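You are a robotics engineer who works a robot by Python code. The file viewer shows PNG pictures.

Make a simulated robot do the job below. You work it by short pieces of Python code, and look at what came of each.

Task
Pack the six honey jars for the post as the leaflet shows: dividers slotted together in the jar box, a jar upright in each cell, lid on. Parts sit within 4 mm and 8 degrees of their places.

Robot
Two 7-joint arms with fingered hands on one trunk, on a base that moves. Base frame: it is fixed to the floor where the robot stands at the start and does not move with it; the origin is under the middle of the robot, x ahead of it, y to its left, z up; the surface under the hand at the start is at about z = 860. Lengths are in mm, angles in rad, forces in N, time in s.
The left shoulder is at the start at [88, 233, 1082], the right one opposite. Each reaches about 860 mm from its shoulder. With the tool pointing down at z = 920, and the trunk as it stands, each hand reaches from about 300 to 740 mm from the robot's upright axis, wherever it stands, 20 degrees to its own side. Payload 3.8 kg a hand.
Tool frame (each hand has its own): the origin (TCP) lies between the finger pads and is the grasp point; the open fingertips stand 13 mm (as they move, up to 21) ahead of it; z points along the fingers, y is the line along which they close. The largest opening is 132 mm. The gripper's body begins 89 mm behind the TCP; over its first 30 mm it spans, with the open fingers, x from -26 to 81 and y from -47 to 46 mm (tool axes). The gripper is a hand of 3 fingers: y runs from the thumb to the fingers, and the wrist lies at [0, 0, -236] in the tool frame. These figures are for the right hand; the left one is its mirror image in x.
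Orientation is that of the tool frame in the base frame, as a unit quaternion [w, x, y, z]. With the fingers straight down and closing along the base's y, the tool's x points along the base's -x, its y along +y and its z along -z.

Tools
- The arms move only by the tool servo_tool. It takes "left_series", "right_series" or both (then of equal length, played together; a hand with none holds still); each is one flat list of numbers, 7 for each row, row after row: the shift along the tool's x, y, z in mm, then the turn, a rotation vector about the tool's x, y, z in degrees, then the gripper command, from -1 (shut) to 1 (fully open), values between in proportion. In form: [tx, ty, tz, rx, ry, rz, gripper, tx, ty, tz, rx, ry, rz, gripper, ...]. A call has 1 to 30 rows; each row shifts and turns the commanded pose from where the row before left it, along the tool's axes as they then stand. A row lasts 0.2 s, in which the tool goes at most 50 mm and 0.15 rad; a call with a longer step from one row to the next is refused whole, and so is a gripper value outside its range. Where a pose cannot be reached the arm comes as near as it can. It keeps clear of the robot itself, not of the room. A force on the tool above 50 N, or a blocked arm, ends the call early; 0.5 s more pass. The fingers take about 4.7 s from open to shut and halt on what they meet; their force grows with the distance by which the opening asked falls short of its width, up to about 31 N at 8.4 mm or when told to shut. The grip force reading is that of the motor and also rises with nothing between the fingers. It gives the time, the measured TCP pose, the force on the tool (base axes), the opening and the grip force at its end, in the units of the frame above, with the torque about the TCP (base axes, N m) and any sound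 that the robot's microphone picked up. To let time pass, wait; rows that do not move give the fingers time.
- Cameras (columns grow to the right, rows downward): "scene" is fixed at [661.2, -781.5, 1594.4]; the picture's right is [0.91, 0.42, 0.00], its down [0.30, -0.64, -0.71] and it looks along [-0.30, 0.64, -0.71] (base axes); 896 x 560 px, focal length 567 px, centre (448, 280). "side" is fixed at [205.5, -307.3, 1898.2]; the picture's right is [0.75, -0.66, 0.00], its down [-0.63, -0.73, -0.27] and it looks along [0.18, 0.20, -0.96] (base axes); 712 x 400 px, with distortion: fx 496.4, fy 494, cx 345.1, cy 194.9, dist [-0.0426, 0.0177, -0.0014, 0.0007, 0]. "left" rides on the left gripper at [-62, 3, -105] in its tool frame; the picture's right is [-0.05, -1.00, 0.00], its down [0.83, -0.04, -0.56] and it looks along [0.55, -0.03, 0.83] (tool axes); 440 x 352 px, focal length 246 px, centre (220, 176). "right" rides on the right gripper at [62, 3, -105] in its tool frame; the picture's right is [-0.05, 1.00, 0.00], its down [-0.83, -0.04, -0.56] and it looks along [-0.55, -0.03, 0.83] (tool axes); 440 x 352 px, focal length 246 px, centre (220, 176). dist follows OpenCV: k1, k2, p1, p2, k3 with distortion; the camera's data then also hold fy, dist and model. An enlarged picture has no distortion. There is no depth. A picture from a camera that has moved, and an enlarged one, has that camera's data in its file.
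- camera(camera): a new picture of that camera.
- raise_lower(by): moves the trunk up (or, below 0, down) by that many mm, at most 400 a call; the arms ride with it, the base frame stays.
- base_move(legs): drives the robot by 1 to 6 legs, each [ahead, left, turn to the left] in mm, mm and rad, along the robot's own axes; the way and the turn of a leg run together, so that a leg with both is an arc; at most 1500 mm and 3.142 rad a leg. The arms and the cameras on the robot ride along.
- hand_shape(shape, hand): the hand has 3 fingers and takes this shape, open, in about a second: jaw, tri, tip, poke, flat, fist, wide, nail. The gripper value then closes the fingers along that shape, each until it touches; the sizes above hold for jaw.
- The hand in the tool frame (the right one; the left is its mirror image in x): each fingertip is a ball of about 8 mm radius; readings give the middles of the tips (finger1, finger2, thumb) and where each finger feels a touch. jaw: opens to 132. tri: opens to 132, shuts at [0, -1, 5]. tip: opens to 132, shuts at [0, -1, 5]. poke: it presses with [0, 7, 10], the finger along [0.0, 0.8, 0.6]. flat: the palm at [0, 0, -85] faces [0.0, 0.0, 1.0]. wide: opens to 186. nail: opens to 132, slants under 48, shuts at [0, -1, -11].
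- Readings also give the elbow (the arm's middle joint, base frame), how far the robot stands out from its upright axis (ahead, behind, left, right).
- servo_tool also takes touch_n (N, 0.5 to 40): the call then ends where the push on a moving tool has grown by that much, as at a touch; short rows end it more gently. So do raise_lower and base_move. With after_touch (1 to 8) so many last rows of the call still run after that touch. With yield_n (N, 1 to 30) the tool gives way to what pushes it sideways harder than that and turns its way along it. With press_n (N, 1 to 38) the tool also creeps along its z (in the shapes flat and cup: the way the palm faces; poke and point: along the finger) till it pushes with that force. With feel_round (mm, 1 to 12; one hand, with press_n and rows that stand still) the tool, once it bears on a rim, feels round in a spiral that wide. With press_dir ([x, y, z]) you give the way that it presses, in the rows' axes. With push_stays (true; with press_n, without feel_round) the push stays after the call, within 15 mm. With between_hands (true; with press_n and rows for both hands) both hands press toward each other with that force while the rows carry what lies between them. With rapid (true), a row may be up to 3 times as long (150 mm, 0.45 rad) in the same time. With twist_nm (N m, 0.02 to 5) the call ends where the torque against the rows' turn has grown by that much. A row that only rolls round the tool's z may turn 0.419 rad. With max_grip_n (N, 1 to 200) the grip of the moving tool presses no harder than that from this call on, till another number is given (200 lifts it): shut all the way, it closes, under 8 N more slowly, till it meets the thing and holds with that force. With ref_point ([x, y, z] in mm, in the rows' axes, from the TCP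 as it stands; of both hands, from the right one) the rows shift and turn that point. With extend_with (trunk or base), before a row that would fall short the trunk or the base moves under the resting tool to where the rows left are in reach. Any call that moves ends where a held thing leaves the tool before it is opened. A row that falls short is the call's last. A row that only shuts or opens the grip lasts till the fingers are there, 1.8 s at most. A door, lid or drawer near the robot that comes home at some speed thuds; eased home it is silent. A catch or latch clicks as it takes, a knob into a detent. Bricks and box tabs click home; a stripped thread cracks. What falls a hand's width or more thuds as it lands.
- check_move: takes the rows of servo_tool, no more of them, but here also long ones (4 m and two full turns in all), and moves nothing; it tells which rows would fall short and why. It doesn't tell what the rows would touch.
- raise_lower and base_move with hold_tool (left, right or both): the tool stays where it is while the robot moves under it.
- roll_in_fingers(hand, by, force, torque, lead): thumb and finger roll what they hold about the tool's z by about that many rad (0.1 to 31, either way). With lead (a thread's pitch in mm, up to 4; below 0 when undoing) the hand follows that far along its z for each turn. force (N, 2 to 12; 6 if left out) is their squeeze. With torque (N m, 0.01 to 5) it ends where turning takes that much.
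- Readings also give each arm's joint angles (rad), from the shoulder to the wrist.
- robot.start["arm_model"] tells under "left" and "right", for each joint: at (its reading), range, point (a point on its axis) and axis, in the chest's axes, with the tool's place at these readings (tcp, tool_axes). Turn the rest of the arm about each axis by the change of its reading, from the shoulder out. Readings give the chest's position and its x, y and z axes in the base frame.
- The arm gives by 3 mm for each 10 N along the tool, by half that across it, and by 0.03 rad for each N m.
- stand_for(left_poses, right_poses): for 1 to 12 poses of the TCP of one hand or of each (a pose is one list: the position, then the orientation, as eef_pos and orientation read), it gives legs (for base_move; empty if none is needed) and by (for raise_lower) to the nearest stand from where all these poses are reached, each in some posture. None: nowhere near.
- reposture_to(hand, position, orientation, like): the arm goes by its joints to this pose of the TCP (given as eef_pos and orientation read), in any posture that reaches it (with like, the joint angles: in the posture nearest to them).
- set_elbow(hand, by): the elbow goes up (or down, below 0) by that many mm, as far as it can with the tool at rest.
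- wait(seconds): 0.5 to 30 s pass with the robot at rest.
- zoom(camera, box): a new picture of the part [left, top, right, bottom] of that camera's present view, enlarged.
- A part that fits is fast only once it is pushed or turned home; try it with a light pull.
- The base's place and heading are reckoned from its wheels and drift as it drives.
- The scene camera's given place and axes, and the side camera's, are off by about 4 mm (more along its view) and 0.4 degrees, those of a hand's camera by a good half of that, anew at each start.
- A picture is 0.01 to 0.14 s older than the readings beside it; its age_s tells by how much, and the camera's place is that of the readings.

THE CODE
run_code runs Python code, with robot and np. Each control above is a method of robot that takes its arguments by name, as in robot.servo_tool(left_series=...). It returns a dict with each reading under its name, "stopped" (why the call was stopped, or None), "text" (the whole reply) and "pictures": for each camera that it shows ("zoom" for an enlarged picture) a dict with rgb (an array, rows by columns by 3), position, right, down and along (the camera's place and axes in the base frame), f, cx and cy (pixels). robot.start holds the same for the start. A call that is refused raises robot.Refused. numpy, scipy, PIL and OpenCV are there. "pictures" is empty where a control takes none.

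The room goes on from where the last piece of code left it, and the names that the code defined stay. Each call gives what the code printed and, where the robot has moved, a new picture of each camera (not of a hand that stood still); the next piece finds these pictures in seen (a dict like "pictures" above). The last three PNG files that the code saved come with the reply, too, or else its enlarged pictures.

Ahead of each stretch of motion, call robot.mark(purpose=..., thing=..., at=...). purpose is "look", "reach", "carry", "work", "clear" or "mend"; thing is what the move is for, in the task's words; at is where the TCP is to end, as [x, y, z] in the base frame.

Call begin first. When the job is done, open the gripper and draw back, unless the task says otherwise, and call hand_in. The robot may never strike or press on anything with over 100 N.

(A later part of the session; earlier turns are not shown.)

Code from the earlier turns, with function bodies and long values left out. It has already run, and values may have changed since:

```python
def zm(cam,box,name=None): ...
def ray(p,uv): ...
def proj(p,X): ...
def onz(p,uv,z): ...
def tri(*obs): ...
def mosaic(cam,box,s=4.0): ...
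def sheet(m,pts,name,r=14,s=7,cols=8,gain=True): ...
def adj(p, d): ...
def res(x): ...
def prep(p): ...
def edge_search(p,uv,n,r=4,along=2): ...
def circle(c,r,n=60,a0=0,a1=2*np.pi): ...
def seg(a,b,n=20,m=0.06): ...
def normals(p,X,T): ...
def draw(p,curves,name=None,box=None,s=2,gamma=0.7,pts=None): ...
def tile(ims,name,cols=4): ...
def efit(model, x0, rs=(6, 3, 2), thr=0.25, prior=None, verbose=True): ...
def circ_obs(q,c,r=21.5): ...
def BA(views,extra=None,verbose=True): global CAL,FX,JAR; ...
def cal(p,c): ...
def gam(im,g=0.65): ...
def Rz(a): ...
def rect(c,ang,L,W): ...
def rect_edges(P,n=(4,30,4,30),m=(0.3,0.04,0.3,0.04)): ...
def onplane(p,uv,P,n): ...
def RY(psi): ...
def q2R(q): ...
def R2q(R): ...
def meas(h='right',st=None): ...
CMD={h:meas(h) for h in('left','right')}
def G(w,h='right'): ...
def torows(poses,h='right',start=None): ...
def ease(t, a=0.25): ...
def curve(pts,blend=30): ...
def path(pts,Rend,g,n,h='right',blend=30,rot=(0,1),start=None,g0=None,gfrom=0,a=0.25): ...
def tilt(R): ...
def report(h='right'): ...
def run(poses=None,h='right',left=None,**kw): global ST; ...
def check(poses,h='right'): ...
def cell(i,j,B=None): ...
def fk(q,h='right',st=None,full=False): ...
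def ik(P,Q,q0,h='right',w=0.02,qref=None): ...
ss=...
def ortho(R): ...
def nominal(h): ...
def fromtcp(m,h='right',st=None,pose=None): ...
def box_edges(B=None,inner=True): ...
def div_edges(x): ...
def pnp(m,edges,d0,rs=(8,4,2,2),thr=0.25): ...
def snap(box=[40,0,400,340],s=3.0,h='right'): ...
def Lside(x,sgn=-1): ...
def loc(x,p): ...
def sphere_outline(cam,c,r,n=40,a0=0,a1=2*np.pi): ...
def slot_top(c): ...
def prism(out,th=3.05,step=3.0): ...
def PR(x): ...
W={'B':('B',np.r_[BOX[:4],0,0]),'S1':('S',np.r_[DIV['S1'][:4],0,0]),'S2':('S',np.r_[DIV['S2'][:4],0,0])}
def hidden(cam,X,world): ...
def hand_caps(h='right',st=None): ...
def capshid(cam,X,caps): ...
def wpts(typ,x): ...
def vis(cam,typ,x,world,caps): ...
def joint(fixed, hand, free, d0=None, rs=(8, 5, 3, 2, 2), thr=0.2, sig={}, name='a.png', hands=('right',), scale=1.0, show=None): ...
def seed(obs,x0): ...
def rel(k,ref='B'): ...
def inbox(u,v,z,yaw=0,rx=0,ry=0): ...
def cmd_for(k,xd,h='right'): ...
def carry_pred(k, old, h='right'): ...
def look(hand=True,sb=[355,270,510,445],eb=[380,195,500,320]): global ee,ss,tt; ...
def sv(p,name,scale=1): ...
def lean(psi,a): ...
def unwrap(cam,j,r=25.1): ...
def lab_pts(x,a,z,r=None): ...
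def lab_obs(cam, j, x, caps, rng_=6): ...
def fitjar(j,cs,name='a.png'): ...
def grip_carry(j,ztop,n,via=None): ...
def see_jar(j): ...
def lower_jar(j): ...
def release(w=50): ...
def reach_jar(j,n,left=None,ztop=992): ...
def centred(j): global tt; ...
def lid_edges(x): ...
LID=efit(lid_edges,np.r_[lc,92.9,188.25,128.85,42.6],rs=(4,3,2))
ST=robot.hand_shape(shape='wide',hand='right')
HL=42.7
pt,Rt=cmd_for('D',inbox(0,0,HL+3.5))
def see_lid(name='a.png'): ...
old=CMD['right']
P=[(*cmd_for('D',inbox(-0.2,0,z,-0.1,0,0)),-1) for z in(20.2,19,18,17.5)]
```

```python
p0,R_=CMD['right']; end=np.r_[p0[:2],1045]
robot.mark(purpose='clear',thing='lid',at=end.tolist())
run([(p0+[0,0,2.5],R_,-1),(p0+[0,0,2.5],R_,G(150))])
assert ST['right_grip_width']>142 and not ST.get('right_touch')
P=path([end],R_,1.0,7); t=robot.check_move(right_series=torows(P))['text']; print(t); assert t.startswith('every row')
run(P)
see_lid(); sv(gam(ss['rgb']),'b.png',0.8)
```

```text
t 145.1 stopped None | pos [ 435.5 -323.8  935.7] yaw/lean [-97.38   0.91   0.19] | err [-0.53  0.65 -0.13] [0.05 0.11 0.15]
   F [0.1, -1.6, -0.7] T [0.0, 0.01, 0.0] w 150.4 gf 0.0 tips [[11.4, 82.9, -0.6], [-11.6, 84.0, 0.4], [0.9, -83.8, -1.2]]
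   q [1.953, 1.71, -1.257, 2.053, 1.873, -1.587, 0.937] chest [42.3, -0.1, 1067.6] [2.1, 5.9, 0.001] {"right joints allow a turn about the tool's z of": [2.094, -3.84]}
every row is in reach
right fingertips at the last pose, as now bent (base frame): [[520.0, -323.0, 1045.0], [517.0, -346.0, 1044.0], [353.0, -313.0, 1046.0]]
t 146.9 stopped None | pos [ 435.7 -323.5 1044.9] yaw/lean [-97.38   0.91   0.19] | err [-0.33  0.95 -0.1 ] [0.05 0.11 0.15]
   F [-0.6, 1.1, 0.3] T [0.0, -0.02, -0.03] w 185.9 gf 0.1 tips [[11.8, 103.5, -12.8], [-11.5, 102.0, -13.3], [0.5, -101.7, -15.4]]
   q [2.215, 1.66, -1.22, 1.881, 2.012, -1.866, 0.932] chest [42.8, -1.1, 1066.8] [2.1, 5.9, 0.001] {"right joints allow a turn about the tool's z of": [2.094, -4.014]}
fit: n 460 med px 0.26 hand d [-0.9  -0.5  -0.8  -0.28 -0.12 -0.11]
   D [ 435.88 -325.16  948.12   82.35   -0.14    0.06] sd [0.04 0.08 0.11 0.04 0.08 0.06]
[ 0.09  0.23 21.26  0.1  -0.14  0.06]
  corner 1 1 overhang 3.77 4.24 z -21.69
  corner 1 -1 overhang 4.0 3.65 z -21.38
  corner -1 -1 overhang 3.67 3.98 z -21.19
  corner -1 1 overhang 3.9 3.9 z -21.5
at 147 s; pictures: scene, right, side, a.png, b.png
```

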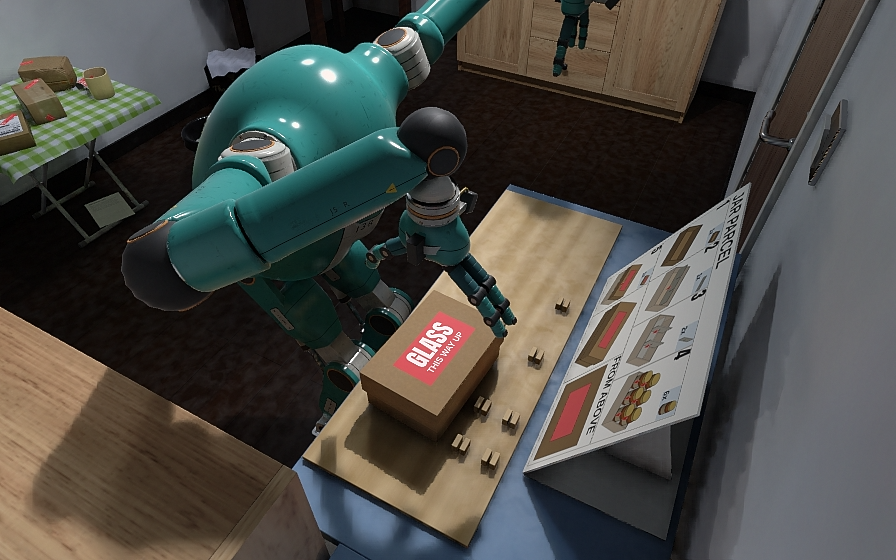

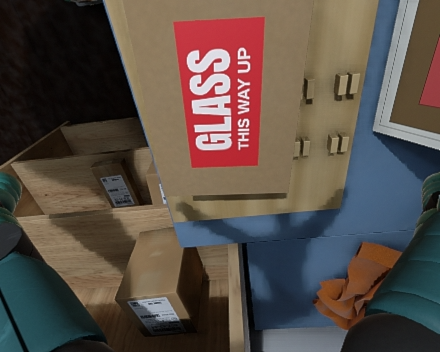

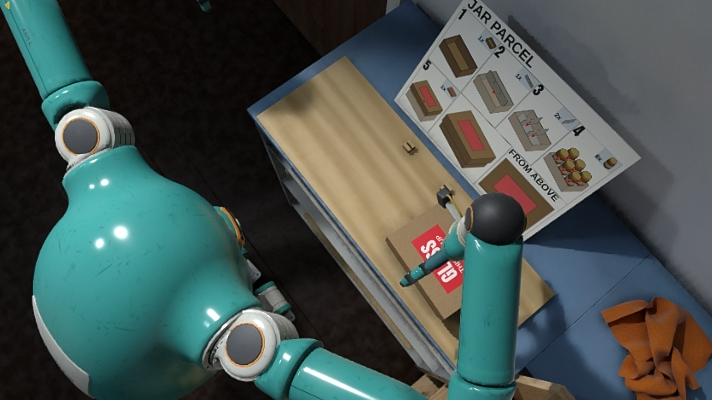

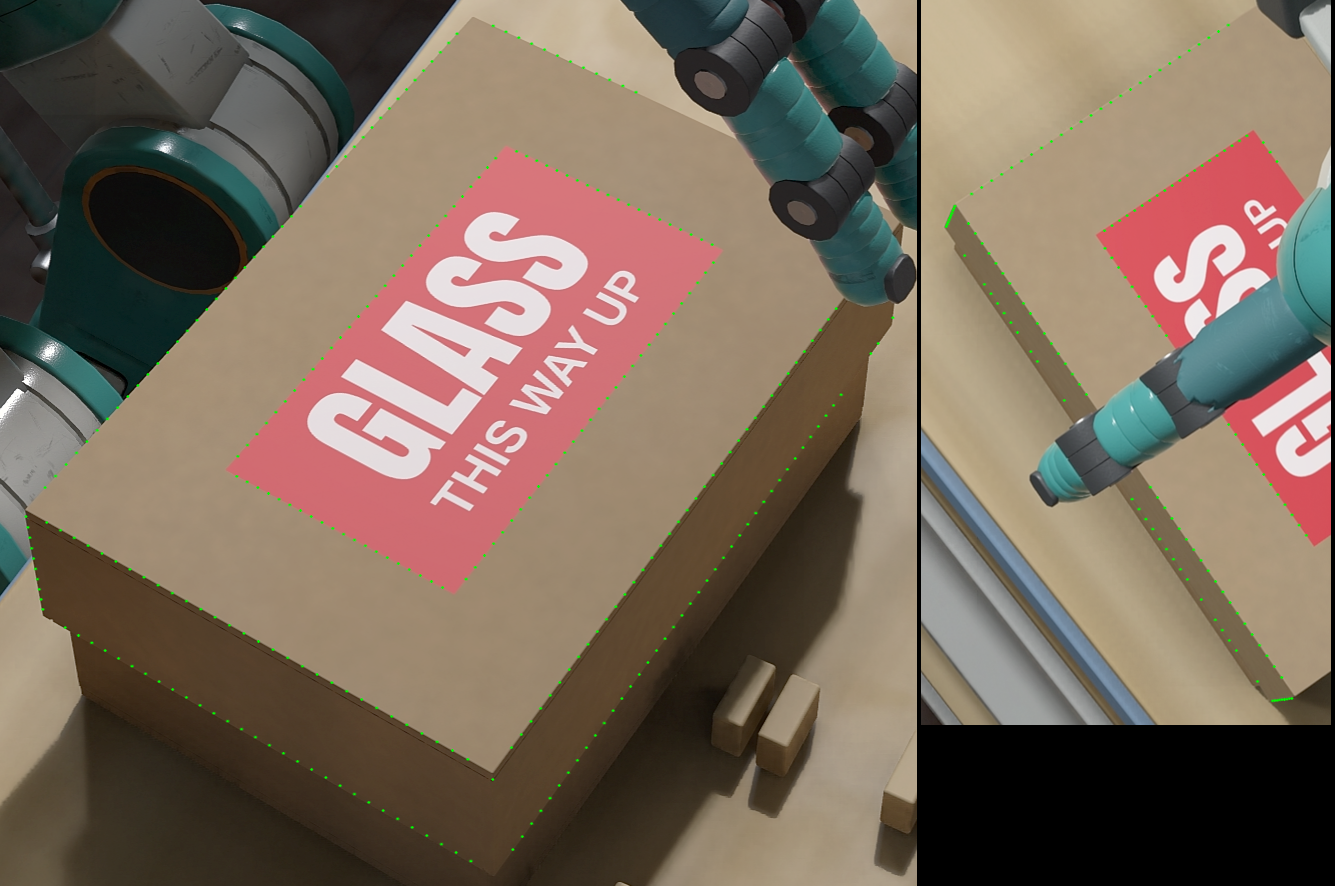

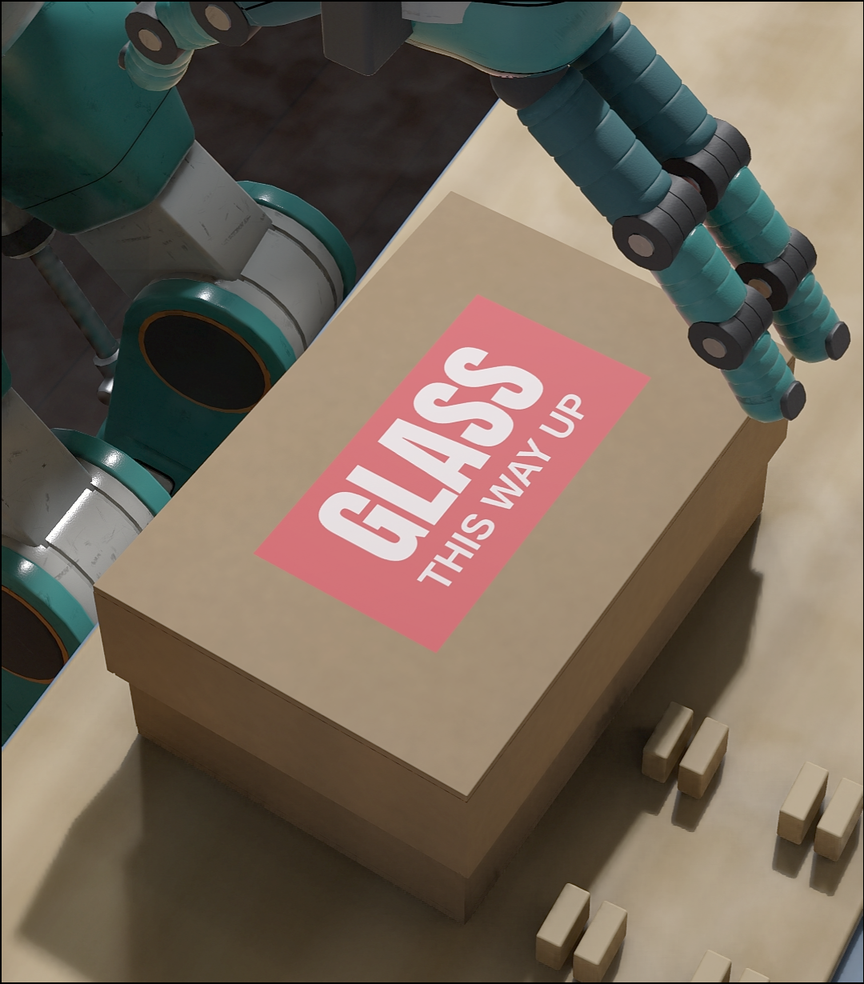

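Request:
hand_in()

```text
Handed in.
```

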